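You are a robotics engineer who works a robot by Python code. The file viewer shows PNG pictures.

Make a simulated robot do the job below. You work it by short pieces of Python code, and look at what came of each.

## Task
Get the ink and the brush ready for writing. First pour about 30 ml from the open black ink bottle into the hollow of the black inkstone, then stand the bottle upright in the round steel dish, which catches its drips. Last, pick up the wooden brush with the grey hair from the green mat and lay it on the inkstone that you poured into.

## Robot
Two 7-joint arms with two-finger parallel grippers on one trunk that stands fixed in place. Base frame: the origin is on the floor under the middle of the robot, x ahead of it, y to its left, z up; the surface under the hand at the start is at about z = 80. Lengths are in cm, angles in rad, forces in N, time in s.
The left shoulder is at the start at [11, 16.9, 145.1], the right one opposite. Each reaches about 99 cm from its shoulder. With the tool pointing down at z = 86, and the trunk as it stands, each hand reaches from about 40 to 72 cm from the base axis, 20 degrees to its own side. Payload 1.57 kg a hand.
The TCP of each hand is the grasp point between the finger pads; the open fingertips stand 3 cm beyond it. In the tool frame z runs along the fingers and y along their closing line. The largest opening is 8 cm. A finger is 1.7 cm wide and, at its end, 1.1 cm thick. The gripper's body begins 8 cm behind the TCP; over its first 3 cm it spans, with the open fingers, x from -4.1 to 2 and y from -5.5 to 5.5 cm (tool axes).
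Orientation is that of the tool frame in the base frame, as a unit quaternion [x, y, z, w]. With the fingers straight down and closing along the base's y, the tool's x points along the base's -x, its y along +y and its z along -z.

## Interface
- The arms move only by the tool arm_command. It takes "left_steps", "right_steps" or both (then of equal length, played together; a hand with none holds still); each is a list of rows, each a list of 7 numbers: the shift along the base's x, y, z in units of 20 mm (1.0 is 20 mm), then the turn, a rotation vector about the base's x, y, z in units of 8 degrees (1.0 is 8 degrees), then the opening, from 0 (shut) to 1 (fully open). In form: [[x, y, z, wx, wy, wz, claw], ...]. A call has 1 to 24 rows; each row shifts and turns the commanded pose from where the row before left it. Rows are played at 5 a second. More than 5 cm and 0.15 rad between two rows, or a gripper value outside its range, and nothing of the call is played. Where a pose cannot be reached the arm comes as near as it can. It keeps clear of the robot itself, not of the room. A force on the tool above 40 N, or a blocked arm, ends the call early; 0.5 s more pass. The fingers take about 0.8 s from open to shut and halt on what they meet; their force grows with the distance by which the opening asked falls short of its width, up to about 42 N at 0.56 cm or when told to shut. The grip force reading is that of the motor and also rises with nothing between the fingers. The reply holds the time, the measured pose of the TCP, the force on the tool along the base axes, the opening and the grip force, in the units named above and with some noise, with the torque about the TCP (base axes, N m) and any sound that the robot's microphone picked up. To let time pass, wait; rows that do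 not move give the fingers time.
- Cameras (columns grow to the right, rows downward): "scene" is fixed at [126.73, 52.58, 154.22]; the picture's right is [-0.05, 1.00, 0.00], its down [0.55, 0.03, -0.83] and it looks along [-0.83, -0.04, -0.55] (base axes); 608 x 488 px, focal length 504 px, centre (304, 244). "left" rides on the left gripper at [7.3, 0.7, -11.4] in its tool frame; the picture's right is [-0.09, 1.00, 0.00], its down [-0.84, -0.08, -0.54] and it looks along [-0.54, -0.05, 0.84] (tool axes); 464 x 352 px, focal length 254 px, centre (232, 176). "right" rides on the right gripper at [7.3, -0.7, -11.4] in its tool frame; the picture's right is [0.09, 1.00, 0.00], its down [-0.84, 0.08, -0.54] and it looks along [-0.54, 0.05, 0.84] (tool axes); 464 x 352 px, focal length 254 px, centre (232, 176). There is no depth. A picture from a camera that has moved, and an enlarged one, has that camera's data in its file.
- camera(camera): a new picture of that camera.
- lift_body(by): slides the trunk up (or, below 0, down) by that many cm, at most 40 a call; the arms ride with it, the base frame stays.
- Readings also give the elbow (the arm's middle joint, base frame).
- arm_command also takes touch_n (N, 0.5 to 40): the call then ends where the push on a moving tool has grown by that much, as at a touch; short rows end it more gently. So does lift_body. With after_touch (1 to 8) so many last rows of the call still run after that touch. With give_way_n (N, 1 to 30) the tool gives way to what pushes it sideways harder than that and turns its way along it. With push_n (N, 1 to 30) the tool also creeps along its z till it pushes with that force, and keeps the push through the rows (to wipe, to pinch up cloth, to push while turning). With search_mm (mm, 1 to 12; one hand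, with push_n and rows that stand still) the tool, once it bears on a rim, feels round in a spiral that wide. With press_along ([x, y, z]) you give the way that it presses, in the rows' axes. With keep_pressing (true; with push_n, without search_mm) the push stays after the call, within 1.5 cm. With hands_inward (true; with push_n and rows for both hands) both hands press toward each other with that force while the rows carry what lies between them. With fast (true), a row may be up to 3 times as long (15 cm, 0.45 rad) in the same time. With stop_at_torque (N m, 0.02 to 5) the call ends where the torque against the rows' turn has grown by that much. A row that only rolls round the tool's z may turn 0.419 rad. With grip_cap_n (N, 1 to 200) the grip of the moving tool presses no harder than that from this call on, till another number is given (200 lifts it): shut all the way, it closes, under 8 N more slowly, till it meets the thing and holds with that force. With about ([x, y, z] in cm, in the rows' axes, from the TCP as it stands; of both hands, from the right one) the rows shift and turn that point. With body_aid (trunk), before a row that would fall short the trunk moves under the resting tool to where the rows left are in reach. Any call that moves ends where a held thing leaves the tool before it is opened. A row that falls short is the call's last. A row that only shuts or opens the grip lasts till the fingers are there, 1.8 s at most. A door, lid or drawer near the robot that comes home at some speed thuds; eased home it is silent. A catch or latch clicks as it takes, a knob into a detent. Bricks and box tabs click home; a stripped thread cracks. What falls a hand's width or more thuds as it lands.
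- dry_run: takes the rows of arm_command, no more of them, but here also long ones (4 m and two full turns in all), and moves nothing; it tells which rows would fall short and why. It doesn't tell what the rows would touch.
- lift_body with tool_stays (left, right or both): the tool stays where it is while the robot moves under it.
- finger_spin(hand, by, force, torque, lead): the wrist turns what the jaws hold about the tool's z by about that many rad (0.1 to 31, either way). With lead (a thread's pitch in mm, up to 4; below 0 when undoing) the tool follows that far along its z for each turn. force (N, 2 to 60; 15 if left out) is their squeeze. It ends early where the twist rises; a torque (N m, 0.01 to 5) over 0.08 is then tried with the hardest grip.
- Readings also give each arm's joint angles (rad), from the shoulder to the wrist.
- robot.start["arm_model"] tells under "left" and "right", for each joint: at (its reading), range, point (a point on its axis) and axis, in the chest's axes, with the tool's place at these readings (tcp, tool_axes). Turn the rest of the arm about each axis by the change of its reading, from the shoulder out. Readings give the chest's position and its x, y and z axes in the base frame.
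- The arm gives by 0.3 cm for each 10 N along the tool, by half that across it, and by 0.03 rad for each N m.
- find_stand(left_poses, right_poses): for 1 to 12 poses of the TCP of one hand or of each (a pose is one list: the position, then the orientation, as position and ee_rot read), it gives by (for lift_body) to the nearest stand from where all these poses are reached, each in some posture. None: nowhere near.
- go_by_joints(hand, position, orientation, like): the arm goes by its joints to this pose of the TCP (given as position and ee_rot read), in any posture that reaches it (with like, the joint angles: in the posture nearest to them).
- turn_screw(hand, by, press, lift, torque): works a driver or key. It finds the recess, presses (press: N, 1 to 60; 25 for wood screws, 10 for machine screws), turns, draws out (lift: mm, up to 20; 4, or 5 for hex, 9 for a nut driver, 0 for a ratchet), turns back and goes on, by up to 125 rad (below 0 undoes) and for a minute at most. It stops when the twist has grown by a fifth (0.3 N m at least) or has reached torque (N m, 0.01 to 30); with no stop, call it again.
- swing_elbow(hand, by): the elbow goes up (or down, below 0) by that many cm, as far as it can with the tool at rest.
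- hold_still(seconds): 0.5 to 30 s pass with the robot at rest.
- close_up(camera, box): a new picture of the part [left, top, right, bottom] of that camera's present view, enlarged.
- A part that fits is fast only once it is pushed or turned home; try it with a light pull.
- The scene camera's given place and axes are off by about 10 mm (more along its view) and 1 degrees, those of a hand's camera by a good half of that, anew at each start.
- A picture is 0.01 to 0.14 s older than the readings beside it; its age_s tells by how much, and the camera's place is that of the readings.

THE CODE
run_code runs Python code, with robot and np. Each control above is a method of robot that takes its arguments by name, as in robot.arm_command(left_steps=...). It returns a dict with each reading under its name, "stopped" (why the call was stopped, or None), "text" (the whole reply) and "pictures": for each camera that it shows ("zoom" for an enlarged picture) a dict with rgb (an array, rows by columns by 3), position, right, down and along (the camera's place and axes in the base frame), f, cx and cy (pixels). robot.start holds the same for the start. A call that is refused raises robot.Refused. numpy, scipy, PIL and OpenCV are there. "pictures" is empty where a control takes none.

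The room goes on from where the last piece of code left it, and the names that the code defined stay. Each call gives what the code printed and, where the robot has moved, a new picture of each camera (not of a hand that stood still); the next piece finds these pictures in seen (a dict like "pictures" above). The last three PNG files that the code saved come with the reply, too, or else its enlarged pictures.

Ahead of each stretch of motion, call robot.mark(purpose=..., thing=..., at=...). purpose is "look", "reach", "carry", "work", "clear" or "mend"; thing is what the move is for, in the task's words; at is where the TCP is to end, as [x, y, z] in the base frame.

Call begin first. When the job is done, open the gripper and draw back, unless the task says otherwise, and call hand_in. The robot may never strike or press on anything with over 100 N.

Request:
begin()

```text
The code runs in /workdir/runs/start0.
t: 0.0
left_position: [29.2, 71.36, 105.57]
left_ee_rot: [0.0, 1.0, -0.001, -0.001]
left_force: [0.3, 0.1, -0.1]
left_ft_torque: [0.02, -0.01, 0.03]
left_opening: 8.01
left_gripper_force: 0.0
left_joint angles: [1.969, 0.569, -0.48, 0.016, 0.112, -0.569, -0.998]
left_elbow: [18.53, 54.81, 133.1]
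right_position: [59.62, 11.21, 118.65]
right_ee_rot: [-0.001, 1.0, 0.0, -0.001]
right_force: [-0.8, 0.4, 0.0]
right_ft_torque: [0.02, -0.03, 0.02]
right_opening: 8.03
right_gripper_force: 0.1
right_joint angles: [0.208, 0.651, -0.459, 0.056, 0.332, -0.668, 0.817]
right_elbow: [45.91, -3.15, 141.25]
trunk travel left (down, up): [-76.5, 12.5]
chest position: [0.28, 0.4, 136.59]
chest axes: [[1.0, 0.0004, -0.0023], [-0.0004, 1.0, -0.0019], [0.0023, 0.0019, 1.0]]
at 0 s; pictures: scene, right, left
```

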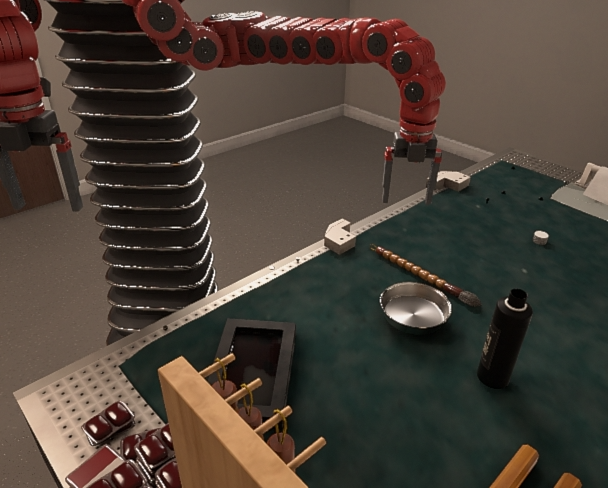

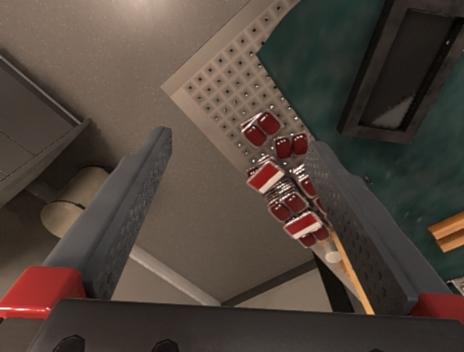

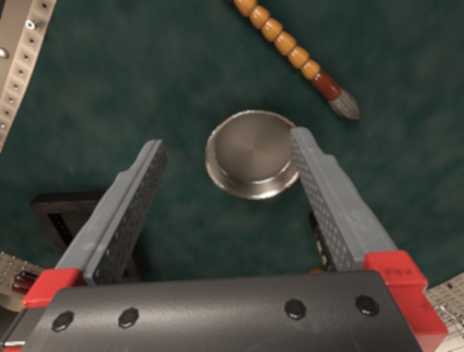

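```python
from PIL import Image
s=robot.start
print(s.keys())
for k,p in s['pictures'].items():
    print(k,{a:(np.round(b,3).tolist() if a!='rgb' else b.shape) for a,b in p.items()})
print(s['arm_model'])
z1=robot.close_up(camera='scene',box=[200,300,330,430])
z2=robot.close_up(camera='scene',box=[450,275,570,395])
z3=robot.close_up(camera='scene',box=[355,225,495,345])
```

```text
dict_keys(['stopped', 'text', 't', 'left_position', 'left_ee_rot', 'left_force', 'left_ft_torque', 'left_opening', 'left_gripper_force', 'left_joint angles', 'left_elbow', 'right_position', 'right_ee_rot', 'right_force', 'right_ft_torque', 'right_opening', 'right_gripper_force', 'right_joint angles', 'right_elbow', 'trunk travel left (down, up)', 'chest position', 'chest axes', 'pictures', 'arm_model'])
scene {'position': [126.73, 52.58, 154.22], 'right': [-0.053, 0.999, 0.0], 'down': [0.553, 0.029, -0.833], 'along': [-0.832, -0.044, -0.554], 'f': 503.6, 'cx': 304.0, 'cy': 244.0, 'age_s': 0.05, 'rgb': (488, 608, 3)}
right {'position': [52.11, 10.68, 130.07], 'right': [-0.093, 0.996, -0.001], 'down': [0.837, 0.078, 0.542], 'along': [0.539, 0.049, -0.841], 'f': 254.5, 'cx': 232.0, 'cy': 176.0, 'age_s': 0.049, 'rgb': (352, 464, 3)}
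left {'position': [21.9, 72.14, 117.09], 'right': [0.09, 0.996, -0.002], 'down': [0.838, -0.075, 0.541], 'along': [0.539, -0.05, -0.841], 'f': 254.5, 'cx': 232.0, 'cy': 176.0, 'age_s': 0.042, 'rgb': (352, 464, 3)}
{'left': {'at': [1.96925, 0.56845, -0.47997, 0.01553, 0.11153, -0.5695, -0.9978], 'range': [[-2.46091, 2.46091], [-0.41888, 0.64577], [-0.62832, 0.62832], [-0.29671, 0.64577], [-2.86234, 2.86234], [-0.68068, 0.68068], [-3.00197, 3.00197]], 'point': [[10.67, 16.66, 8.61], [7.48, 24.36, -7.15], [5.74, 35.31, -5.68], [18.07, 54.62, -3.31], [21.16, 59.41, -2.5], [28.62, 70.97, -8.95], [28.64, 70.99, -14.95]], 'axis': [[-0.0023, -0.0019, 1.0], [2.765, 1.1639, 0.0086], [0.0994, -0.2507, 1.9817], [3.3757, -2.1013, -0.4351], [-0.5362, -0.8322, -0.1413], [2.5215, -1.6255, 0.004], [-0.0033, -0.0026, 1.0]], 'slides': [False, False, False, False, False, False, False], 'tcp': [28.69, 71.03, -30.45], 'tool_axes': [[-1.0, -0.0004, -0.0033], [-0.0004, 1.0, 0.0026], [0.0033, 0.0026, -1.0]]}, 'right': {'at': [0.20822, 0.65031, -0.45867, 0.05515, 0.33144, -0.66881, 0.81681], 'range': [[-2.46091, 2.46091], [-0.41888, 0.64577], [-0.62832, 0.62832], [-0.29671, 0.64577], [-2.86234, 2.86234], [-0.68068, 0.68068], [-3.00197, 3.00197]], 'point': [[10.67, -17.22, 8.55], [19.54, -19.06, -6.05], [29.98, -18.67, -1.98], [45.69, -3.42, 5.02], [49.26, 0.38, 7.47], [58.93, 10.69, 3.99], [58.94, 10.71, -2.01]], 'axis': [[0.0023, 0.0019, -1.0], [-0.6202, -2.9352, -0.0071], [0.7304, -0.1498, -1.8558], [2.3795, -2.9916, 1.1781], [0.6189, 0.66, 0.4259], [2.1883, -2.0522, 0.0001], [0.0031, 0.0032, -1.0]], 'slides': [False, False, False, False, False, False, False], 'tcp': [58.99, 10.76, -17.51], 'tool_axes': [[-1.0, -0.0007, -0.0031], [-0.0007, 1.0, 0.0032], [0.0031, 0.0032, -1.0]]}}
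at 0 s; pictures: 002_zoom.png, 003_zoom.png, 004_zoom.png
```

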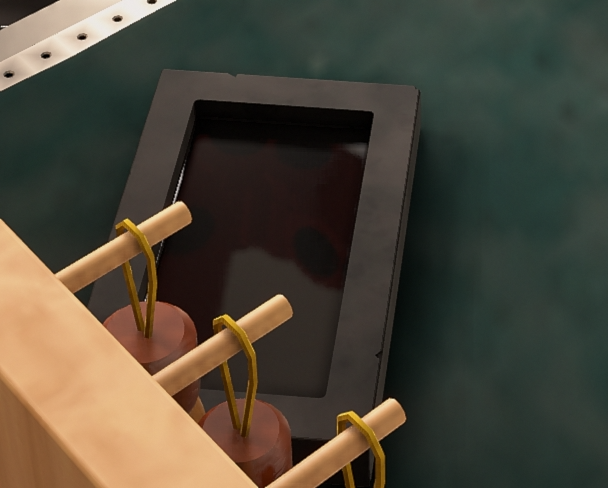

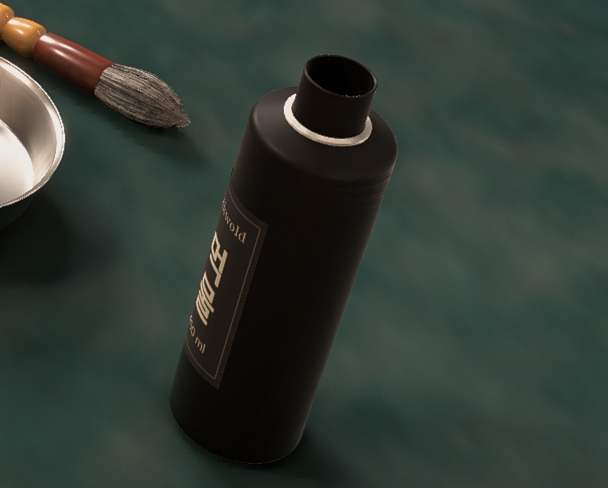

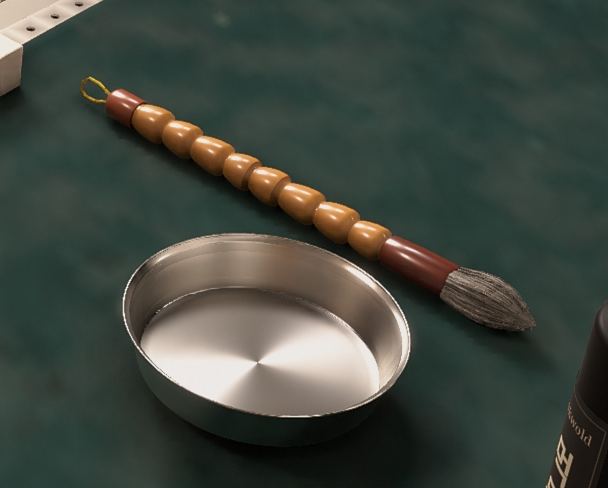

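```python
z4=robot.close_up(camera='left',box=[190,0,390,210])
z5=robot.close_up(camera='right',box=[300,0,464,180])
z6=robot.close_up(camera='left',box=[0,150,180,330])
for z in (z1,z2,z3,z4,z5,z6):
    p=z['pictures']['zoom'];print({a:(np.round(b,3).tolist() if a!='rgb' else b.shape) for a,b in p.items()})
```

```text
{'position': [126.73, 52.58, 154.22], 'right': [-0.053, 0.999, 0.0], 'down': [0.553, 0.029, -0.833], 'along': [-0.832, -0.044, -0.554], 'f': 1890.4, 'cx': 450.4, 'cy': -210.2, 'age_s': 0.05, 'rgb': (488, 608, 3)}
{'position': [126.73, 52.58, 154.22], 'right': [-0.053, 0.999, 0.0], 'down': [0.553, 0.029, -0.833], 'along': [-0.832, -0.044, -0.554], 'f': 2047.9, 'cx': -533.7, 'cy': -126.1, 'age_s': 0.05, 'rgb': (488, 608, 3)}
{'position': [126.73, 52.58, 154.22], 'right': [-0.053, 0.999, 0.0], 'down': [0.553, 0.029, -0.833], 'along': [-0.832, -0.044, -0.554], 'f': 2047.9, 'cx': -188.1, 'cy': 77.3, 'age_s': 0.05, 'rgb': (488, 608, 3)}
{'position': [21.9, 72.14, 117.09], 'right': [0.09, 0.996, -0.002], 'down': [0.838, -0.075, 0.541], 'along': [0.539, -0.05, -0.841], 'f': 426.6, 'cx': 134.8, 'cy': 295.0, 'age_s': 0.042, 'rgb': (352, 464, 3)}
{'position': [52.11, 10.68, 130.07], 'right': [-0.093, 0.996, -0.001], 'down': [0.837, 0.078, 0.542], 'along': [0.539, 0.049, -0.841], 'f': 497.7, 'cx': 10.3, 'cy': 344.2, 'age_s': 0.049, 'rgb': (352, 464, 3)}
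{'position': [21.9, 72.14, 117.09], 'right': [0.09, 0.996, -0.002], 'down': [0.838, -0.075, 0.541], 'along': [0.539, -0.05, -0.841], 'f': 497.7, 'cx': 453.7, 'cy': 50.8, 'age_s': 0.042, 'rgb': (352, 464, 3)}
at 0 s; pictures: 005_zoom.png, 006_zoom.png, 007_zoom.png
```

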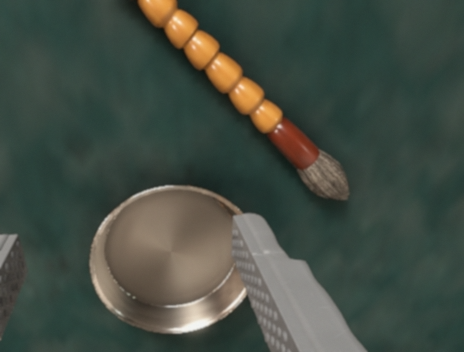

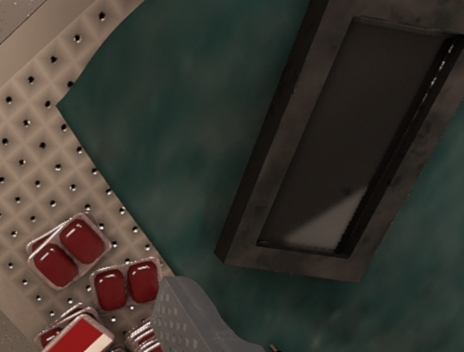

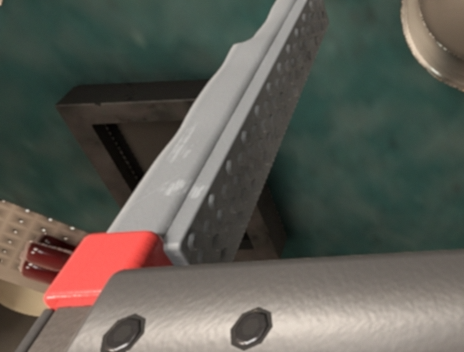

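```python
Z=[None]+[z['pictures']['zoom'] for z in (z1,z2,z3,z4,z5,z6)]
S=s['pictures']
def ray(p,u,v):
    d=np.array(p['along'])+np.array(p['right'])*(u-p['cx'])/p['f']+np.array(p['down'])*(v-p['cy'])/p['f']
    return np.array(p['position'],float),d/np.linalg.norm(d)
def onz(p,u,v,z):
    o,d=ray(p,u,v);return o+d*(z-o[2])/d[2]
def tri(*obs):
    A=np.zeros((3,3));b=np.zeros(3);rs=[]
    for p,u,v in obs:
        o,d=ray(p,u,v);M=np.eye(3)-np.outer(d,d);A+=M;b+=M@o;rs.append((o,M))
    x=np.linalg.solve(A,b);return np.round(x,2),np.round([np.linalg.norm(M@(x-o)) for o,M in rs],2)
def proj(p,x):
    d=np.array(x)-np.array(p['position']);a=d@np.array(p['along'])
    return np.array([p['cx']+p['f']*(d@np.array(p['right']))/a,p['cy']+p['f']*(d@np.array(p['down']))/a]).T
np.set_printoptions(precision=2,suppress=True)
print('brush tip',tri((Z[3],535,325),(Z[4],347,199)))
print('ferrule/hair',tri((Z[3],451,281),(Z[4],309,161)))
print('ferrule/beads',tri((Z[3],386,248),(Z[4],275,126)))
print('dish centre',tri((Z[3],258,363),(Z[4],168,250)))
print('stone corner far-left outer',tri((Z[1],163,69),(Z[6],57,104)))
print('stone inner far-left',tri((Z[1],195,99),(Z[6],92,123),(Z[5],352,16)))
print('stone inner near-right',tri((Z[1],327,397),(Z[5],349,258)))
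print('stone outer near-right',tri((Z[1],370,441),(Z[5],360,282)))
print('mat corner',tri((S['scene'],120,366),(Z[5],57,105)))
for z in (80,82,83,84):
  print(z,[onz(Z[1],*q,z) for q in [(163,69),(418,86),(370,441),(195,99),(373,111),(327,397)]])
  print(z,[onz(Z[5],*q,z) for q in [(352,16),(349,258),(360,282),(225,263),(256,245)]])
```

```text
brush tip (array([37.08, 89.09, 79.69]), array([0.88, 0.88]))
ferrule/hair (array([33.36, 85.27, 79.56]), array([0.9, 0.9]))
ferrule/beads (array([30.25, 82.18, 79.3 ]), array([0.9, 0.9]))
dish centre (array([41.05, 73.03, 79.26]), array([0.58, 0.58]))
stone corner far-left outer (array([47.37, 32.43, 81.34]), array([0.53, 0.53]))
stone inner far-left (array([49.5 , 35.91, 82.59]), array([1.69, 0.57, 1.58]))
stone inner near-right (array([69.32, 44.94, 83.27]), array([1.43, 1.43]))
stone outer near-right (array([71.7 , 47.15, 83.4 ]), array([1.44, 1.44]))
mat corner (array([58.83, 14.17, 79.53]), array([1.57, 1.57]))
80 [array([45.38, 31.57, 80.  ]), array([46.04, 46.44, 80.  ]), array([70.34, 45.83, 80.  ]), array([47.79, 33.84, 80.  ]), array([48.23, 44.04, 80.  ]), array([67.95, 43.55, 80.  ])]
80 [array([48.93, 39.15, 80.  ]), array([69.85, 48.89, 80.  ]), array([72.47, 51.41, 80.  ]), array([71.66, 35.8 , 80.  ]), array([69.35, 38.4 , 80.  ])]
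82 [array([47.57, 32.13, 82.  ]), array([48.21, 46.6 , 82.  ]), array([71.86, 46.01, 82.  ]), array([49.91, 34.34, 82.  ]), array([50.35, 44.27, 82.  ]), array([69.53, 43.8 , 82.  ])]
82 [array([49.05, 38.01, 82.  ]), array([69.14, 47.36, 82.  ]), array([71.66, 49.78, 82.  ]), array([70.88, 34.79, 82.  ]), array([68.66, 37.29, 82.  ])]
83 [array([48.67, 32.42, 83.  ]), array([49.3 , 46.69, 83.  ]), array([72.62, 46.1 , 83.  ]), array([50.98, 34.6 , 83.  ]), array([51.4 , 44.38, 83.  ]), array([70.33, 43.92, 83.  ])]
83 [array([49.12, 37.44, 83.  ]), array([68.79, 46.6 , 83.  ]), array([71.25, 48.97, 83.  ]), array([70.49, 34.29, 83.  ]), array([68.32, 36.74, 83.  ])]
84 [array([49.77, 32.7 , 84.  ]), array([50.39, 46.77, 84.  ]), array([73.37, 46.19, 84.  ]), array([52.04, 34.85, 84.  ]), array([52.46, 44.5 , 84.  ]), array([71.12, 44.04, 84.  ])]
84 [array([49.18, 36.88, 84.  ]), array([68.44, 45.84, 84.  ]), array([70.85, 48.15, 84.  ]), array([70.1 , 33.79, 84.  ]), array([67.97, 36.18, 84.  ])]
at 0 s; pictures: none, as the robot has not moved
```

```python
z7=robot.close_up(camera='scene',box=[365,125,465,215])
z8=robot.close_up(camera='scene',box=[0,115,120,225])
z9=robot.close_up(camera='left',box=[120,100,340,220])
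Z+= [z['pictures']['zoom'] for z in (z7,z8,z9)]
from scipy.spatial.transform import Rotation as R
for h,zz in (('left',7),('right',8),('left',9)):
    Rm=R.from_quat(s[h+'_ee_rot']);P=np.array(s[h+'_position'])
    print(h,[proj(Z[zz],P+Rm.apply([x,y,3])) for y in(-4,4) for x in (-.85,.85)])
```

```text
left [array([202.82, 392.03]), array([198.62, 371.82]), array([406.39, 397.48]), array([399.55, 377.14])]
right [array([158.41, 405.38]), array([181.87, 381.95]), array([381.74, 411.1 ]), array([401.33, 387.47])]
left [array([108.59, 188.37]), array([ 96.04, 139.17]), array([365.65, 167.97]), array([367.99, 116.33])]
at 0 s; pictures: 008_zoom.png, 009_zoom.png, 010_zoom.png
```

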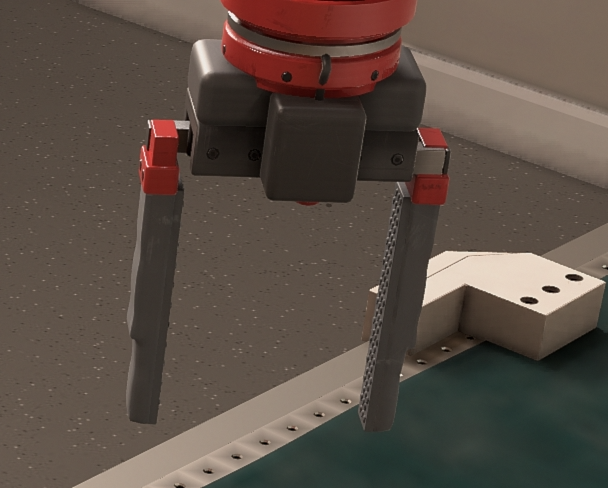

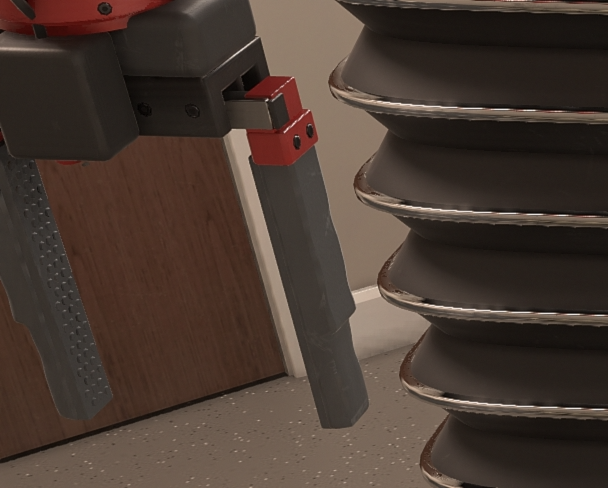

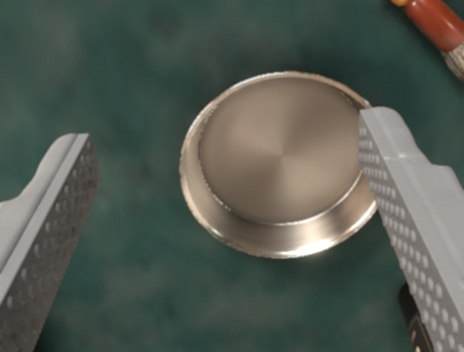

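```python
z10=robot.close_up(camera='right',box=[140,90,340,210])
z11=robot.close_up(camera='scene',box=[0,345,150,465])
z12=robot.close_up(camera='right',box=[150,20,320,150])
Z+= [z['pictures']['zoom'] for z in (z10,z11,z12)]
for h,zz in (('right',10),):
    Rm=R.from_quat(s[h+'_ee_rot']);P=np.array(s[h+'_position'])
    print(h,[proj(Z[zz],P+Rm.apply([x,y,3])) for y in(-4,4) for x in (-.85,.85)])
```

```text
right [array([ 62.16, 197.44]), array([ 59.06, 141.13]), array([344.87, 219.81]), array([358.17, 166.17])]
at 0 s; pictures: 011_zoom.png, 012_zoom.png, 013_zoom.png
```

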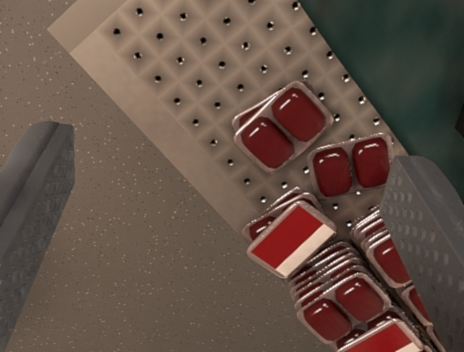

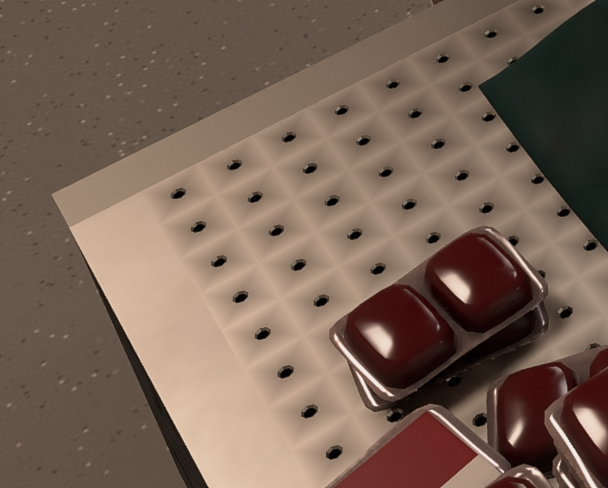

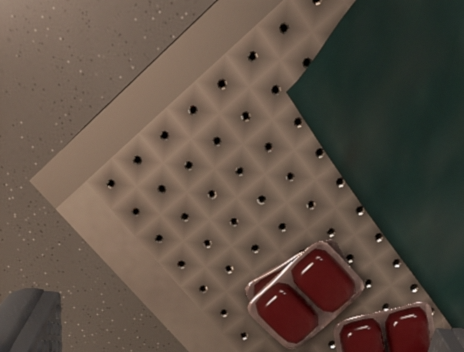

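```python
z13=robot.close_up(camera='scene',box=[470,325,530,395])
z14=robot.close_up(camera='scene',box=[485,280,545,330])
z15=robot.close_up(camera='scene',box=[140,320,350,488])
Z+= [z['pictures']['zoom'] for z in (z13,z14,z15)]
```

```text
at 0 s; pictures: 014_zoom.png, 015_zoom.png, 016_zoom.png
```

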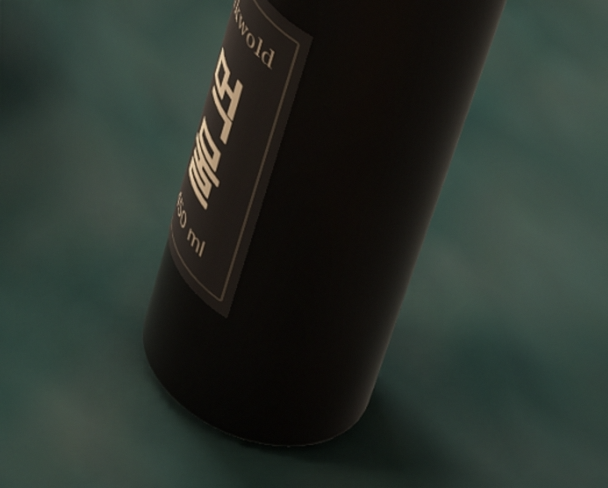

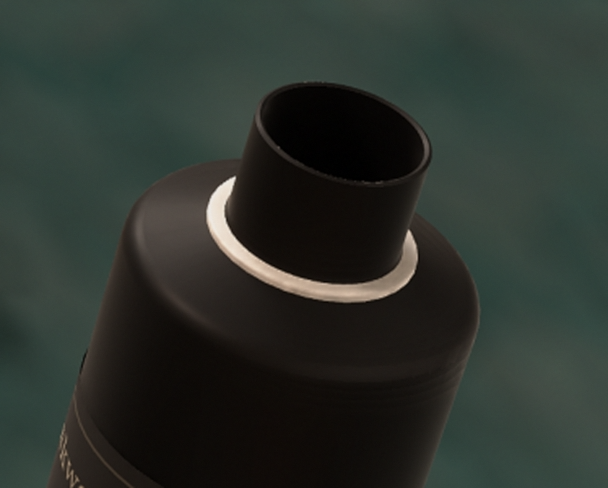

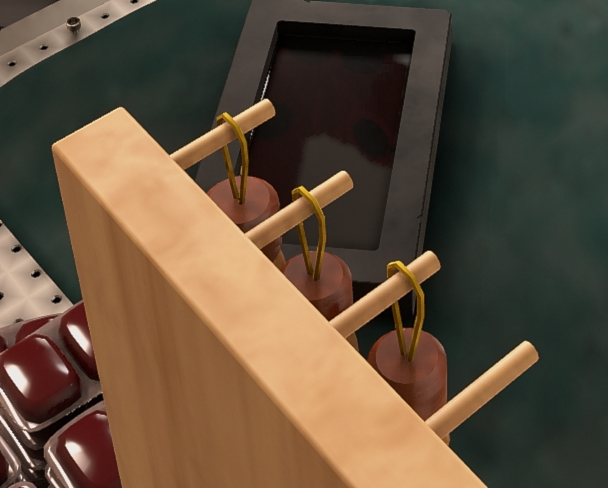

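```python
from scipy.optimize import least_squares
# camera correction: 6 params in the camera's own frame (constant for each camera)
def corr(p,c):
    M=np.array([p['right'],p['down'],p['along']],float).T
    U,_,Vt=np.linalg.svd(M);M=U@Vt
    M2=M@R.from_rotvec(c[3:]).as_matrix()
    q=dict(p);q['position']=np.array(p['position'])+M@c[:3];q['right'],q['down'],q['along']=M2.T
    return q
def tip(h,x,y,rd=s):
    return np.array(rd[h+'_position'])+R.from_quat(rd[h+'_ee_rot']).apply([x,y,3])
known=[('scene',Z[7],(157,423),tip('left',-.85,-4),.12),('scene',Z[7],(366,431),tip('left',-.85,4),.12),
('scene',Z[7],(359,410),tip('left',.85,4),.12),
('scene',Z[8],(90,421),tip('right',-.85,-4),.12),('scene',Z[8],(113,397),tip('right',.85,-4),.12),('scene',Z[8],(321,428),tip('right',-.85,4),.12),
('left',Z[9],(89,134),tip('left',.85,-4),.08),('left',Z[9],(99,184),tip('left',-.85,-4),.1),('left',Z[9],(360,110),tip('left',.85,4),.08),('left',Z[9],(358,163),tip('left',-.85,4),.1),
('right',Z[10],(74,126),tip('right',.85,-4),.08),('right',Z[10],(76,183),tip('right',-.85,-4),.1),('right',Z[10],(395,157),tip('right',.85,4),.08),('right',Z[10],(381,213),tip('right',-.85,4),.1)]
pts={
'tip':[('scene',Z[3],535,325),('left',Z[4],347,199)],
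'fh':[('scene',Z[3],451,281),('left',Z[4],309,161)],
'fb':[('scene',Z[3],386,248),('left',Z[4],275,126)],
'dish':[('scene',Z[3],258,363),('left',Z[9],282,156)],
'sFL':[('scene',Z[1],163,69),('left',Z[6],57,104)],
'sFLi':[('scene',Z[1],195,99),('left',Z[6],92,123),('right',Z[5],352,16)],
'sNRi':[('scene',Z[1],327,397),('right',Z[5],349,258)],
'sNR':[('scene',Z[1],370,441),('right',Z[5],360,282)],
'mat':[('scene',Z[11],479,87),('right',Z[12],287,92)],
'tcorner':[('scene',Z[11],52,194),('right',Z[12],30,180)],
'h00':[('scene',Z[11],178,193),('right',Z[12],110,184)],
'h01':[('scene',Z[11],234,164),('right',Z[12],137,160)],
'h05':[('scene',Z[11],443,59),('right',Z[12],253,56)],
'h06':[('scene',Z[11],491,34),('right',Z[12],284,28)],
'h50':[('scene',Z[11],286,372),('right',Z[12],224,313)],
'h60':[('scene',Z[11],309,411),('right',Z[12],245,336)],
}
cams=['scene','left','right']
flat=['h00','h01','h05','h06','h50','h60']
def solve():
    names=list(pts)
    x0=np.r_[np.zeros(18),np.concatenate([tri(*[(o[1],o[2],o[3]) for o in pts[n]])[0] for n in names])]
    def res(x):
        C={c:x[6*i:6*i+6] for i,c in enumerate(cams)};r=[]
        r+=list(C['scene']/np.array([.8,.8,1.5,.014,.014,.014]))
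        for h in('left','right'): r+=list(C[h]/np.array([.45,.45,.8,.009,.009,.009]))
        def rr(c,p,u,v,X,sg):
            q=corr(p,C[c]);d=X-q['position'];a=d@q['along']
            return list((proj(q,X)-[u,v])*a/q['f']/sg)
        for c,p,uv,X,sg in known: r+=rr(c,p,*uv,X,sg)
        for i,n in enumerate(names):
            X=x[18+3*i:21+3*i]
            for c,p,u,v in pts[n]: r+=rr(c,p,u,v,X,.25 if n in('fh','fb') else .1)
        zs=np.array([x[20+3*names.index(n)] for n in flat]);r+=list((zs-zs.mean())/.05)
        return np.array(r)
    o=least_squares(res,x0);x=o.x
    C={c:x[6*i:6*i+6] for i,c in enumerate(cams)}
    print('cost',o.cost,len(o.fun),np.abs(o.fun).max(),np.argmax(np.abs(o.fun)))
    for c in cams: print(c,C[c][:3],np.degrees(C[c][3:]))
    P={n:x[18+3*i:21+3*i] for i,n in enumerate(names)}
    for n in names: print(n,P[n])
    return C,P
C,P=solve()
```

```text
cost 13.323539922894055 118 1.7067345025060934 12
scene [ 0.56 -0.17  1.2 ] [ 0.53  0.71 -0.35]
left [ 0.33  0.   -0.22] [-0.67 -0.28  0.01]
right [-0.77  0.35  0.97] [ 0.6   0.44 -0.48]
tip [37.05 89.57 81.34]
fh [33.39 85.81 81.31]
fb [30.35 82.78 81.17]
dish [40.96 73.96 81.21]
sFL [46.79 34.33 83.03]
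sFLi [49.22 36.42 83.08]
sNRi [68.51 45.59 82.97]
sNR [70.87 47.8  83.09]
mat [58.26 14.71 79.9 ]
tcorner [65.63 -2.23 79.82]
h00 [65.28  3.36 79.82]
h01 [63.5   5.14 79.82]
h05 [56.45 12.25 79.81]
h06 [54.69 14.   79.81]
h50 [74.13 12.26 79.82]
h60 [75.9  14.05 79.82]
at 0 s; pictures: none, as the robot has not moved
```

```python
def cs(p):return corr(p,C['scene'])
def cl(p):return corr(p,C['left'])
def cr(p):return corr(p,C['right'])
zt=83.05
print('scene',[onz(cs(Z[1]),*q,zt) for q in [(163,69),(418,86),(370,441),(195,99),(373,111),(327,397)]])
print('right',[onz(cr(Z[5]),*q,zt) for q in [(352,16),(349,258),(360,282),(225,263),(256,245)]])
def fitcircle(obs,x0,fixz=None):
    def res(x):
        z=fixz if fixz is not None else x[2]
        return [np.linalg.norm(onz(p,u,v,z)[:2]-x[:2])-x[3] for p,u,v in obs]+[(x[2]-z)]
    o=least_squares(res,x0);return o.x,np.abs(o.fun).max()
rim=[(cs(Z[3]),*q) for q in [(122,305),(135,268),(180,240),(235,233),(300,244),(360,273),(400,313),(411,347),(398,385),(350,412),(290,418),(220,405),(160,371),(131,337)]]
riml=[(cl(Z[9]),*q) for q in [(180,170),(192,125),(230,86),(285,71),(335,81),(366,101),(195,220),(235,250),(290,259),(340,244),(375,213)]]
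print('dish rim',fitcircle(rim+riml,[41,74,83,6]))
bot=[(cs(Z[3]),*q) for q in [(141,340),(160,309),(200,291),(240,287),(300,298),(350,327),(378,368)]]+[(cl(Z[9]),*q) for q in [(198,150),(207,187),(240,216),(285,224),(330,209),(360,177)]]
print('dish floor',fitcircle(bot,[41,74,81,5]))
mouth=[(cs(Z[14]),*q) for q in [(255,119),(266,95),(310,81),(360,89),(405,112),(432,152),(420,174),(378,186),(325,177),(278,153)]]
base=[(cs(Z[13]),*q) for q in [(146,358),(165,392),(200,421),(245,441),(290,447),(335,438),(360,418)]]
print('bottle base',fitcircle(base,[60,85,80,3],80.1))
for z in (96,97,98,99,100,101): print('mouth',fitcircle(mouth,[60,85,z,1.5],z))
```

```text
scene [array([46.75, 34.28, 83.05]), array([47.3 , 48.53, 83.05]), array([70.84, 47.8 , 83.05]), array([49.07, 36.44, 83.05]), array([49.44, 46.21, 83.05]), array([68.54, 45.63, 83.05])]
right [array([49.26, 36.41, 83.05]), array([68.5 , 45.5 , 83.05]), array([70.89, 47.84, 83.05]), array([70.29, 33.42, 83.05]), array([68.14, 35.81, 83.05])]
dish rim (array([40.98, 73.94, 84.16,  7.52]), np.float64(0.26566349078195817))
dish floor (array([40.89, 73.97, 81.25,  6.34]), np.float64(0.07322011926485406))
bottle base (array([21184.32, -6921.03,    80.1 , 22257.19]), np.float64(1.11179027680555))
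mouth (array([51.3 , 89.9 , 96.  ,  1.57]), np.float64(0.018432990980848718))
mouth (array([52.59, 89.26, 97.  ,  1.54]), np.float64(0.018113531184143383))
mouth (array([53.87, 88.62, 98.  ,  1.51]), np.float64(0.017794069171622295))
mouth (array([55.16, 87.98, 99.  ,  1.48]), np.float64(0.01747460714040039))
mouth (array([ 56.45,  87.35, 100.  ,   1.46]), np.float64(0.017155145069013944))
mouth (array([ 57.74,  86.71, 101.  ,   1.43]), np.float64(0.01683568297733351))
at 0 s; pictures: none, as the robot has not moved
```

```python
for z in (80,80.5,81):
    print([onz(*b,z) for b in base])
    print('bottle base',fitcircle(base,[56,86,z,3],z))
    print('dish foot',[np.linalg.norm(onz(cs(Z[3]),*q,z)[:2]-[40.93,73.95]) for q in [(300,447),(230,440),(170,412),(360,425)]])
print('ring',[fitcircle([(cs(Z[14]),*q) for q in [(207,215),(222,250),(270,287),(340,303),(395,291),(418,258),(220,187)]],[57,87,z,1.8],z) for z in (97,98,99)])
print('brush butt',onz(cs(Z[3]),112,102,81.2),onz(cs(Z[3]),138,112,81.2))
for z in (100,105,110,115,120):
    print(z,'stand',[onz(cs(Z[15]),*q,z) for q in [(122,108),(52,148),(270,108),(530,352)]])
z16=robot.close_up(camera='right',box=[290,190,464,330])
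z17=robot.close_up(camera='scene',box=[430,130,608,290])
z18=robot.close_up(camera='left',box=[270,180,370,290])
Z+= [z['pictures']['zoom'] for z in (z16,z17,z18)]
```

```text
[array([56.98, 84.12, 80.  ]), array([58.18, 84.34, 80.  ]), array([59.15, 85.04, 80.  ]), array([59.78, 86.08, 80.  ]), array([59.92, 87.24, 80.  ]), array([59.54, 88.54, 80.  ]), array([58.8 , 89.42, 80.  ])]
bottle base (array([56.99, 87.07, 80.  ,  2.96]), np.float64(0.016275188747013836))
dish foot [np.float64(5.3823879147520675), np.float64(5.167116777693899), np.float64(5.588308441201806), np.float64(6.036332612501663)]
[array([57.45, 83.91, 80.5 ]), array([58.64, 84.13, 80.5 ]), array([59.6 , 84.83, 80.5 ]), array([60.23, 85.86, 80.5 ]), array([60.37, 87.01, 80.5 ]), array([59.99, 88.3 , 80.5 ]), array([59.26, 89.17, 80.5 ])]
bottle base (array([57.45, 86.83, 80.5 ,  2.94]), np.float64(0.01616477370428049))
dish foot [np.float64(5.856635188732119), np.float64(5.718888658954411), np.float64(5.979300522439391), np.float64(6.211527941402981)]
[array([57.91, 83.7 , 81.  ]), array([59.09, 83.92, 81.  ]), array([60.06, 84.61, 81.  ]), array([60.68, 85.63, 81.  ]), array([60.81, 86.77, 81.  ]), array([60.44, 88.06, 81.  ]), array([59.71, 88.92, 81.  ])]
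bottle base (array([57.92, 86.6 , 81.  ,  2.92]), np.float64(0.01605435739995853))
dish foot [np.float64(6.345054575863039), np.float64(6.271579819741775), np.float64(6.396496102251287), np.float64(6.434370399678343)]
ring [(array([55.67, 87.74, 97.  ,  1.8 ]), np.float64(0.0442716915634771)), (array([56.9 , 87.13, 98.  ,  1.77]), np.float64(0.04349088237434051)), (array([58.14, 86.52, 99.  ,  1.74]), np.float64(0.042710081318448445))]
brush butt [16.12 68.09 81.2 ] [17.16 69.65 81.2 ]
100 stand [array([ 74.28,  33.69, 100.  ]), array([ 77.08,  30.97, 100.  ]), array([ 73.85,  41.06, 100.  ]), array([ 87.14,  54.28, 100.  ])]
105 stand [array([ 79.06,  35.5 , 105.  ]), array([ 81.6 ,  33.03, 105.  ]), array([ 78.67,  42.18, 105.  ]), array([ 90.72,  54.16, 105.  ])]
110 stand [array([ 83.84,  37.3 , 110.  ]), array([ 86.12,  35.09, 110.  ]), array([ 83.49,  43.3 , 110.  ]), array([ 94.3 ,  54.05, 110.  ])]
115 stand [array([ 88.62,  39.11, 115.  ]), array([ 90.64,  37.15, 115.  ]), array([ 88.31,  44.42, 115.  ]), array([ 97.89,  53.94, 115.  ])]
120 stand [array([ 93.39,  40.91, 120.  ]), array([ 95.15,  39.2 , 120.  ]), array([ 93.13,  45.54, 120.  ]), array([101.47,  53.83, 120.  ])]
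at 0 s; pictures: 017_zoom.png, 018_zoom.png, 019_zoom.png
```

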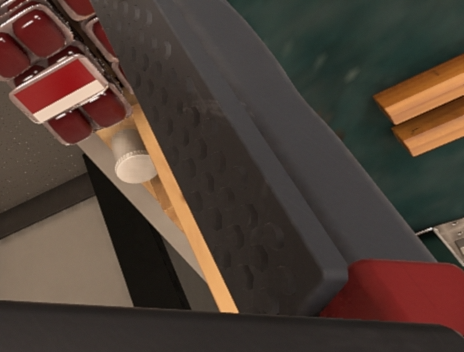

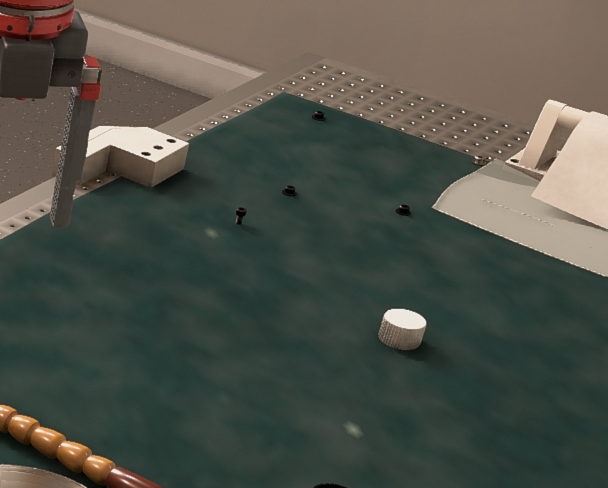

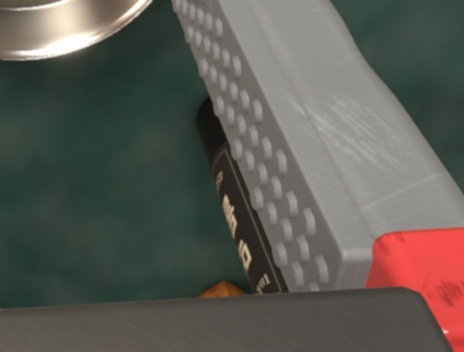

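```python
def bright(p,name,g=.5,k=1.0):
    a=np.clip((p['rgb']/255.*k),0,1)**g*255
    Image.fromarray(a.astype(np.uint8)).save(name)
a=robot.close_up(camera='scene',box=[220,310,305,375])['pictures']['zoom'];bright(a,'a.png',.55,1.8)
b=robot.close_up(camera='right',box=[335,90,425,155])['pictures']['zoom'];bright(b,'b.png',.55,1.8)
c=robot.close_up(camera='right',box=[380,0,464,64])['pictures']['zoom'];bright(c,'c.png',.55,1.8)
E0=(a,b,c)
print(onz(cr(Z[16]),100,130,80),onz(cr(Z[16]),140,105,82))
for i in range(3):
    r=robot.hold_still(seconds=3);print(r['left_force'],r['left_ft_torque'],r['right_force'])
print(r['text'])
```

```text
[102.66  39.27  80.  ] [96.73 41.11 82.  ]
[1.0, 0.3, 0.7] [0.01, 0.01, -0.01] [0.3, -0.1, 0.3]
[-0.2, -0.5, 0.0] [0.02, 0.03, -0.05] [0.7, 0.2, -0.7]
[0.4, 0.1, 0.1] [0.01, -0.01, 0.01] [-0.1, 0.2, -0.2]
t: 9.0
left_position: [29.23, 71.38, 105.61]
left_ee_rot: [0.0, 1.0, -0.001, -0.001]
left_force: [0.4, 0.1, 0.1]
left_mean force: [0.08, -0.03, -0.05]
left_ft_torque: [0.01, -0.01, 0.01]
left_opening: 8.01
left_gripper_force: 0.1
left_joint angles: [1.963, 0.569, -0.476, 0.016, 0.112, -0.571, -0.998]
left_elbow: [18.53, 54.81, 133.1]
right_position: [59.63, 11.16, 118.64]
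right_ee_rot: [-0.001, 1.0, -0.001, -0.002]
right_force: [-0.1, 0.2, -0.2]
right_mean force: [-0.05, -0.18, -0.18]
right_ft_torque: [0.01, 0.02, 0.02]
right_opening: 8.03
right_gripper_force: 0.1
right_joint angles: [0.206, 0.651, -0.457, 0.054, 0.332, -0.668, 0.815]
right_elbow: [45.91, -3.15, 141.25]
trunk travel left (down, up): [-76.5, 12.5]
chest position: [0.28, 0.41, 136.59]
chest axes: [[1.0, 0.0, -0.0023], [0.0, 1.0, -0.0019], [0.0023, 0.0019, 1.0]]
at 9 s; pictures: scene, a.png, b.png, c.png
```

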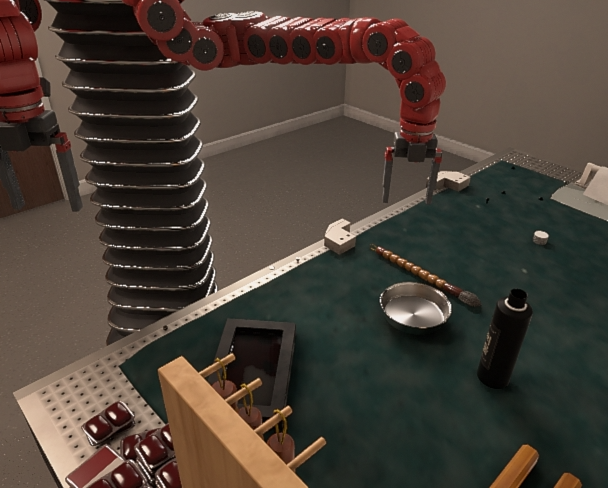

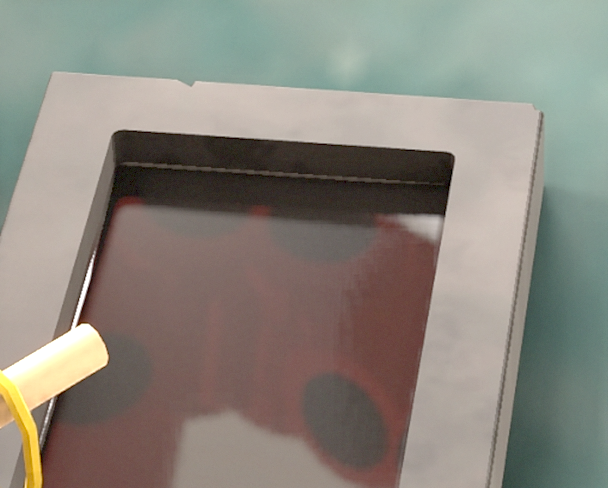

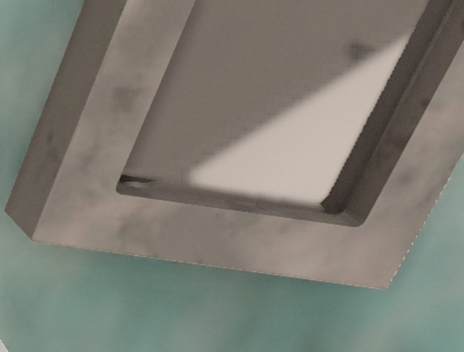

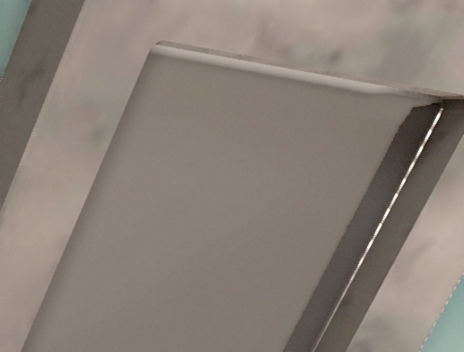

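```python
def Rg(az,p,roll=0):
    a,p=np.radians([az,p]);z=np.array([np.cos(p)*np.cos(a),np.cos(p)*np.sin(a),-np.sin(p)]);y=np.array([-np.sin(a),np.cos(a),0])
    return R.from_matrix(np.c_[np.cross(y,z),y,z])*R.from_rotvec([0,0,np.radians(roll)])
def pose(p,r):return [float(v) for v in list(p)+list(r.as_quat())]
B=np.array([57.05,87.03,90.5])
G=Rg(55,30)
ub=G.inv().apply([0,0,1]);print(ub, Rg(33,30,100).apply(ub))
poses={'pre':pose(B-G.apply([0,0,9]),G),'grasp':pose(B,G),'lift':pose(B+[0,0,8],G),
'pour0':pose([58,54,95],Rg(35,30,40)),'pour':pose([58,52,88],Rg(33,30,100)),'pour2':pose([58,52,90],Rg(33,30,120)),
'dish':pose([41,74,91.5],Rg(60,30)),'dishback':pose(np.array([41,74,91.5])-Rg(60,30).apply([0,0,9]),Rg(60,30)),
'brush':pose([25.2,77.4,83.2],Rg(45.7,90)),'lay':pose([59,41,86.3],Rg(60,90))}
for k,v in poses.items():
    print(k,robot.find_stand(left_poses=[v])['text'])
print(robot.find_stand(left_poses=list(poses.values())))
```

```text
[-0.87 -0.   -0.5 ] [ 0.04 -0.99  0.12]
pre by: -20.0
grasp by: None
lift by: None
pour0 by: 0.0
pour by: 0.0
pour2 by: 0.0
dish by: -10.0
dishback by: 0.0
brush by: None
lay by: -10.0
{'stopped': None, 'text': 'by: None', 'by': None, 'pictures': {}}
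at 9 s; pictures: scene
```

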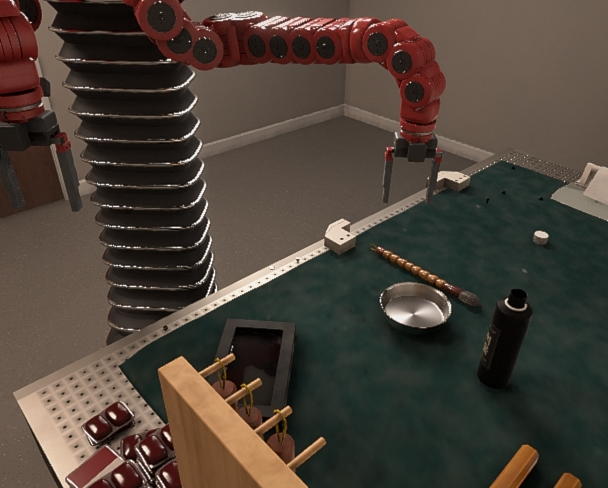

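```python
import time
t0=time.time()
for p in (0,10,15,20,25):
    print(p,[(az,robot.find_stand(left_poses=[pose(B,Rg(az,p))])['by']) for az in (45,57,68)])
for p in (85,80,75,70,60):
    print('brush',p,[(az,robot.find_stand(left_poses=[pose([25.2,77.4,83.2],Rg(az,p))])['by']) for az in (45.7,)])
print(time.time()-t0)
```

```text
0 [(45, -50.0), (57, -50.0), (68, -50.0)]
10 [(45, -50.0), (57, -50.0), (68, -50.0)]
15 [(45, -40.0), (57, -40.0), (68, -40.0)]
20 [(45, -40.0), (57, -40.0), (68, -40.0)]
25 [(45, -30.0), (57, -40.0), (68, -30.0)]
brush 85 [(45.7, -30.0)]
brush 80 [(45.7, -30.0)]
brush 75 [(45.7, -20.0)]
brush 70 [(45.7, -20.0)]
brush 60 [(45.7, -20.0)]
2.6767385005950928
at 9 s; pictures: scene
```

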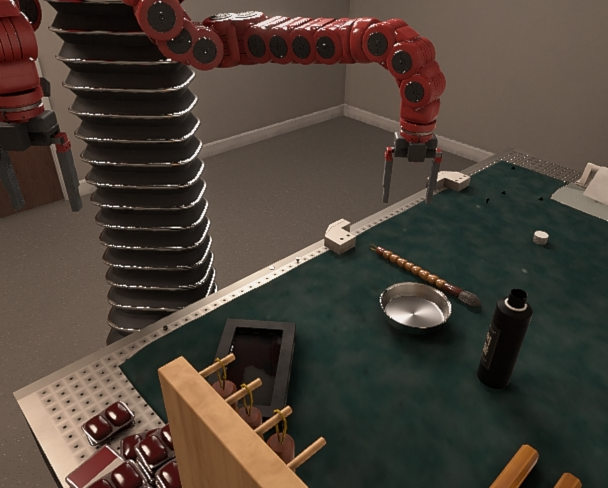

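```python
AM=s['arm_model']
def chain(q,L,hand='left'):
    l,b,c,z0=L
    sg=1 if hand=='left' else -1
    p=np.array([10.69,16.68 if hand=='left' else -17.2,z0]);M=R.from_rotvec([0,0,sg*q[0]])
    # local: link runs along -z; pitch axis -y
    P=[p.copy()];keys=[]
    def step(ax,a,ln):
        nonlocal p,M
        M=M*R.from_rotvec(np.array(ax,float)*a);p=p+M.apply([0,0,-ln]);P.append(p.copy())
    for i in range(3):
        if i==2:keys.append(p.copy())
        step([0,-1,0],q[1],l)
    for i in range(2):
        if i==1:keys.append(p.copy())
        step([sg,0,0],q[2],l)
    for i in range(4):
        if i==3:keys.append(p.copy())
        step([0,-1,0],q[3],l)
    keys.append(p.copy());step([0,0,sg],q[4],b)
    for i in range(3):
        if i==2:keys.append(p.copy())
        step([0,-1,0],q[5],l if i<2 else c)
    keys.append(p.copy());step([0,0,sg],q[6],15.5);keys.append(p.copy())
    return np.array(P),np.array(keys),M*R.from_rotvec([0,np.pi,0])
def res(L):
    return np.concatenate([(chain(AM[h]['at'],L,h)[1]-np.array(AM[h]['point'][1:]+[AM[h]['tcp']])).ravel() for h in AM])
o=least_squares(res,[5.76,5.4,6,.1]);LL=o.x;print(LL,np.abs(o.fun).max())
for h in AM: print(chain(AM[h]['at'],LL,h)[2].as_matrix())
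def rows_from(path,p0,r0):
    rows=[];p=np.array(p0,float);r=r0
    for pp,rr,g in path:
        rows.append([float(v) for v in list((np.array(pp)-p)/2)+list(np.degrees((rr*r.inv()).as_rotvec())/8)+[g]]);p=np.array(pp,float);r=rr
    return rows
def ease(n):
    t=np.arange(1,n+1)/n;return .5*t+.5*(3*t**2-2*t**3)
def seg(p0,r0,p1,r1,n,g,via=None):
    p0=np.array(p0,float);p1=np.array(p1,float);w=(r1*r0.inv()).as_rotvec()
    via=(p0+p1)/2 if via is None else np.array(via,float)
    return [((1-t)**2*p0+2*t*(1-t)*via+t*t*p1,R.from_rotvec(w*t)*r0,g) for t in ease(n)]
def cur(r,h='left'):return np.array(r[h+'_position']),R.from_quat(r[h+'_ee_rot'])
G=Rg(56.7,22);B=np.array([57.05,87.03,92])
p0,r0=cur(r)
pre=B-G.apply([0,0,10]);print(pre)
for dz in (5,15,29):
    d=robot.dry_run(left_steps=rows_from(seg(p0,r0,pre+[0,0,dz],G,14,1),p0,r0));print(dz,{k:v for k,v in d.items()})
```

```text
[5.76 5.5  5.94 0.16] 0.09241454786373016
[[-1. -0.  0.]
 [-0.  1.  0.]
 [-0.  0. -1.]]
[[-1. -0.  0.]
 [-0.  1.  0.]
 [-0.  0. -1.]]
[51.96 79.28 95.75]
5 {'stopped': None, 'text': 'every row is in reach', 'every row is in reach': '', 'pictures': {}}
15 {'stopped': None, 'text': 'every row is in reach', 'every row is in reach': '', 'pictures': {}}
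29 {'stopped': None, 'text': 'every row is in reach', 'every row is in reach': '', 'pictures': {}}
at 9 s; pictures: scene
```

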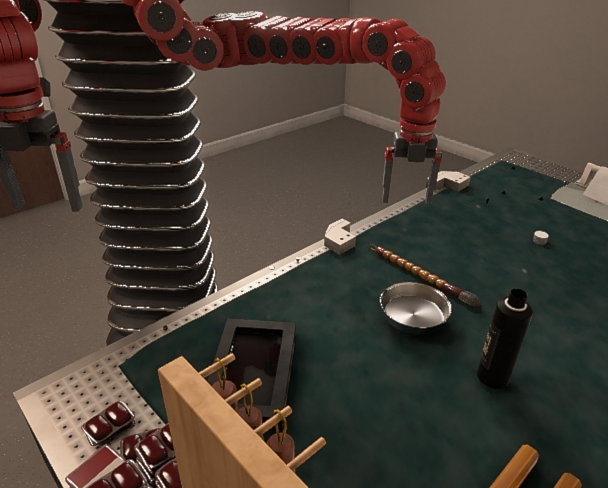

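```python
RG=np.array(AM['left']['range']);CH=np.array(s['chest position']);CA=np.array(s['chest axes']).T
def fk(q,dz,hand='left'):
    P,K,M=chain(q,LL,hand);return (CA@P.T).T+CH+[0,0,dz],R.from_matrix(CA)*M
def ik(p,rr,dz,q0,w=.3):
    q0=np.clip(q0,RG[:,0]+1e-4,RG[:,1]-1e-4)
    def f(q):
        P,M=fk(q,dz);return np.r_[P[-1]-p,30*(M*rr.inv()).as_rotvec(),w*(q-q0)]
    o=least_squares(f,q0,bounds=(RG[:,0],RG[:,1]),max_nfev=60);return o.x,np.linalg.norm(o.fun[:6])
q0=np.array(r['left_joint angles'])
u=np.array([np.cos(np.radians(56.7)),np.sin(np.radians(56.7)),0])
for p in (15,18,22,25):
    print(p,[(dz,round(5-ik(B+5*u,Rg(56.7,p),dz,np.array([.99,.5,0,0,0,-.1,0]),.01)[1],2)) for dz in (-18,-22,-25,-28,-31,-34,-37)])
for p in (15,18,22):
    print(p,[(dz,robot.dry_run(left_steps=rows_from(seg(p0,r0,B+[0,0,dz],Rg(56.7,p),20,1),p0,r0))['text'][:150]) for dz in (22,26,29)])
```

```text
15 [(-18, np.float64(0.2)), (-22, np.float64(1.08)), (-25, np.float64(1.59)), (-28, np.float64(1.96)), (-31, np.float64(2.2)), (-34, np.float64(2.3)), (-37, np.float64(2.27))]
18 [(-18, np.float64(0.14)), (-22, np.float64(0.96)), (-25, np.float64(1.42)), (-28, np.float64(1.74)), (-31, np.float64(1.92)), (-34, np.float64(1.97)), (-37, np.float64(1.89))]
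22 [(-18, np.float64(-0.05)), (-22, np.float64(0.68)), (-25, np.float64(1.07)), (-28, np.float64(1.32)), (-31, np.float64(1.44)), (-34, np.float64(1.43)), (-37, np.float64(1.29))]
25 [(-18, np.float64(-0.27)), (-22, np.float64(0.38)), (-25, np.float64(0.72)), (-28, np.float64(0.93)), (-31, np.float64(1.0)), (-34, np.float64(0.95)), (-37, np.float64(0.76))]
15 [(22, 'every row is in reach'), (26, 'every row is in reach'), (29, 'every row is in reach')]
18 [(22, 'every row is in reach'), (26, 'every row is in reach'), (29, 'every row is in reach')]
22 [(22, 'every row is in reach'), (26, 'every row is in reach'), (29, 'every row is in reach')]
at 9 s; pictures: scene
```

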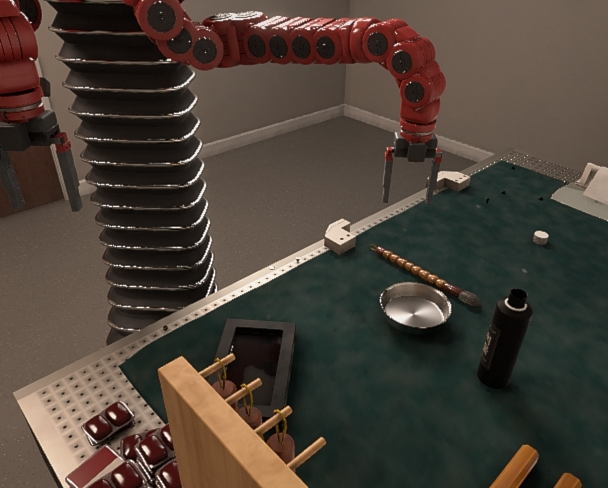

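```python
def show(r,h='left'):
    p,rr=cur(r,h);q=np.array(r[h+'_joint angles']);dz=r['chest position'][2]-CH[2]
    P,M=fk(q,dz,h)
    print('t',r['t'],'stop',r['stopped'],'p',p,'z',rr.apply([0,0,1]),'y',rr.apply([0,1,0]),'F',r[h+'_force'],r.get(h+'_mean force'),'T',r[h+'_ft_torque'],'open',r[h+'_opening'],r[h+'_gripper_force'])
    print('  q',q,'dz',round(dz,2),'elbow',r[h+'_elbow'],'lowest link',P[:-2][np.argmin(P[:-2,2])],'fk err',P[-1]-p,'right',r['right_position'])
pre=B-G.apply([0,0,9])+[0,0,8]
robot.mark(purpose='reach',thing='open black ink bottle',at=B.tolist())
r=robot.arm_command(left_steps=rows_from(seg(p0,r0,pre,G,14,1),p0,r0));show(r)
q=np.array(r['left_joint angles'])
for dz in range(-2,-27,-2):
    q,e=ik(pre,G,dz,q);P,_=fk(q,dz)
    if dz%6==4:print(dz,q,round(e,2),P[:-2][np.argmin(P[:-2,2])])
```

```text
t 13.2 stop None p [ 52.2   79.8  103.47] z [ 0.51  0.78 -0.37] y [-0.84  0.55  0.  ] F [-0.1, -0.1, 0.1] None T [0.01, 0.05, -0.01] open 8.01 0.1
  q [ 1.56  0.26 -0.4   0.19 -0.49 -0.17 -0.04] dz 0.02 elbow [28.97, 44.23, 111.77] lowest link [ 40.94  63.13 111.7 ] fk err [-0.35 -0.05  0.21] right [59.53, 11.16, 118.66]
-2 [ 1.54  0.27 -0.39  0.19 -0.5  -0.18 -0.01] 0.0 [ 29.3   44.56 110.87]
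-8 [ 1.55  0.28 -0.44  0.23 -0.51 -0.24 -0.06] 0.0 [ 26.54  40.2  106.92]
-14 [ 1.54  0.31 -0.46  0.25 -0.51 -0.3  -0.06] 0.0 [ 23.03  37.03 103.06]
-20 [ 1.54  0.35 -0.47  0.26 -0.5  -0.35 -0.02] 0.0 [23.24 38.56 99.56]
-26 [ 1.55  0.41 -0.46  0.26 -0.44 -0.39  0.04] 0.0 [18.53 36.92 96.55]
at 13 s; pictures: scene, left
```

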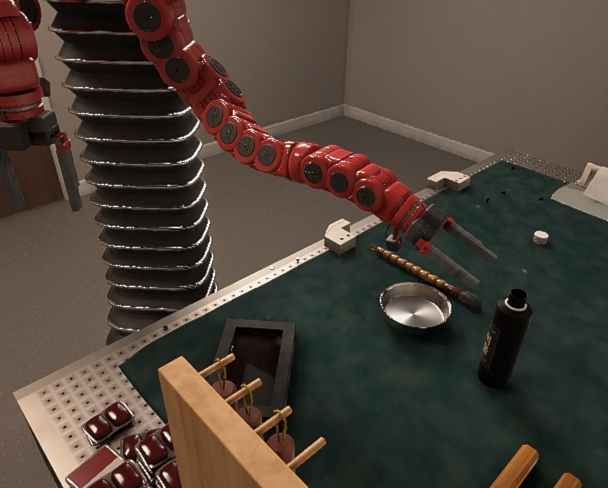

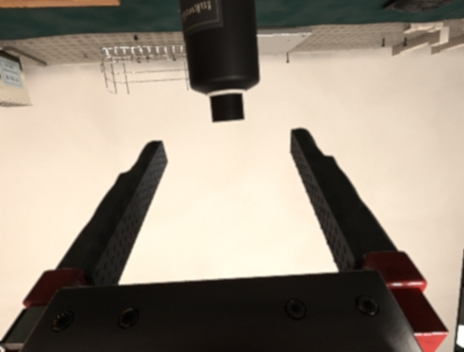

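```python
r1=r
za=robot.close_up(camera='left',box=[160,20,300,130])['pictures']['zoom']
zb=robot.close_up(camera='scene',box=[375,190,515,300])['pictures']['zoom']
print([proj(cs(zb),tip('left',x,y,r1)) for y in(-4,4) for x in (-.85,.85)])
print(proj(cl(za),[57.05,87.03,100.47]),proj(cl(za),[57.05,87.03,98.1]))
```

```text
[array([463.24, 397.07]), array([439.09, 423.5 ]), array([531.27, 301.72]), array([507.7 , 327.79])]
[223.13 310.4 ] [214.52 216.62]
at 13 s; pictures: 076_zoom.png, 077_zoom.png
```

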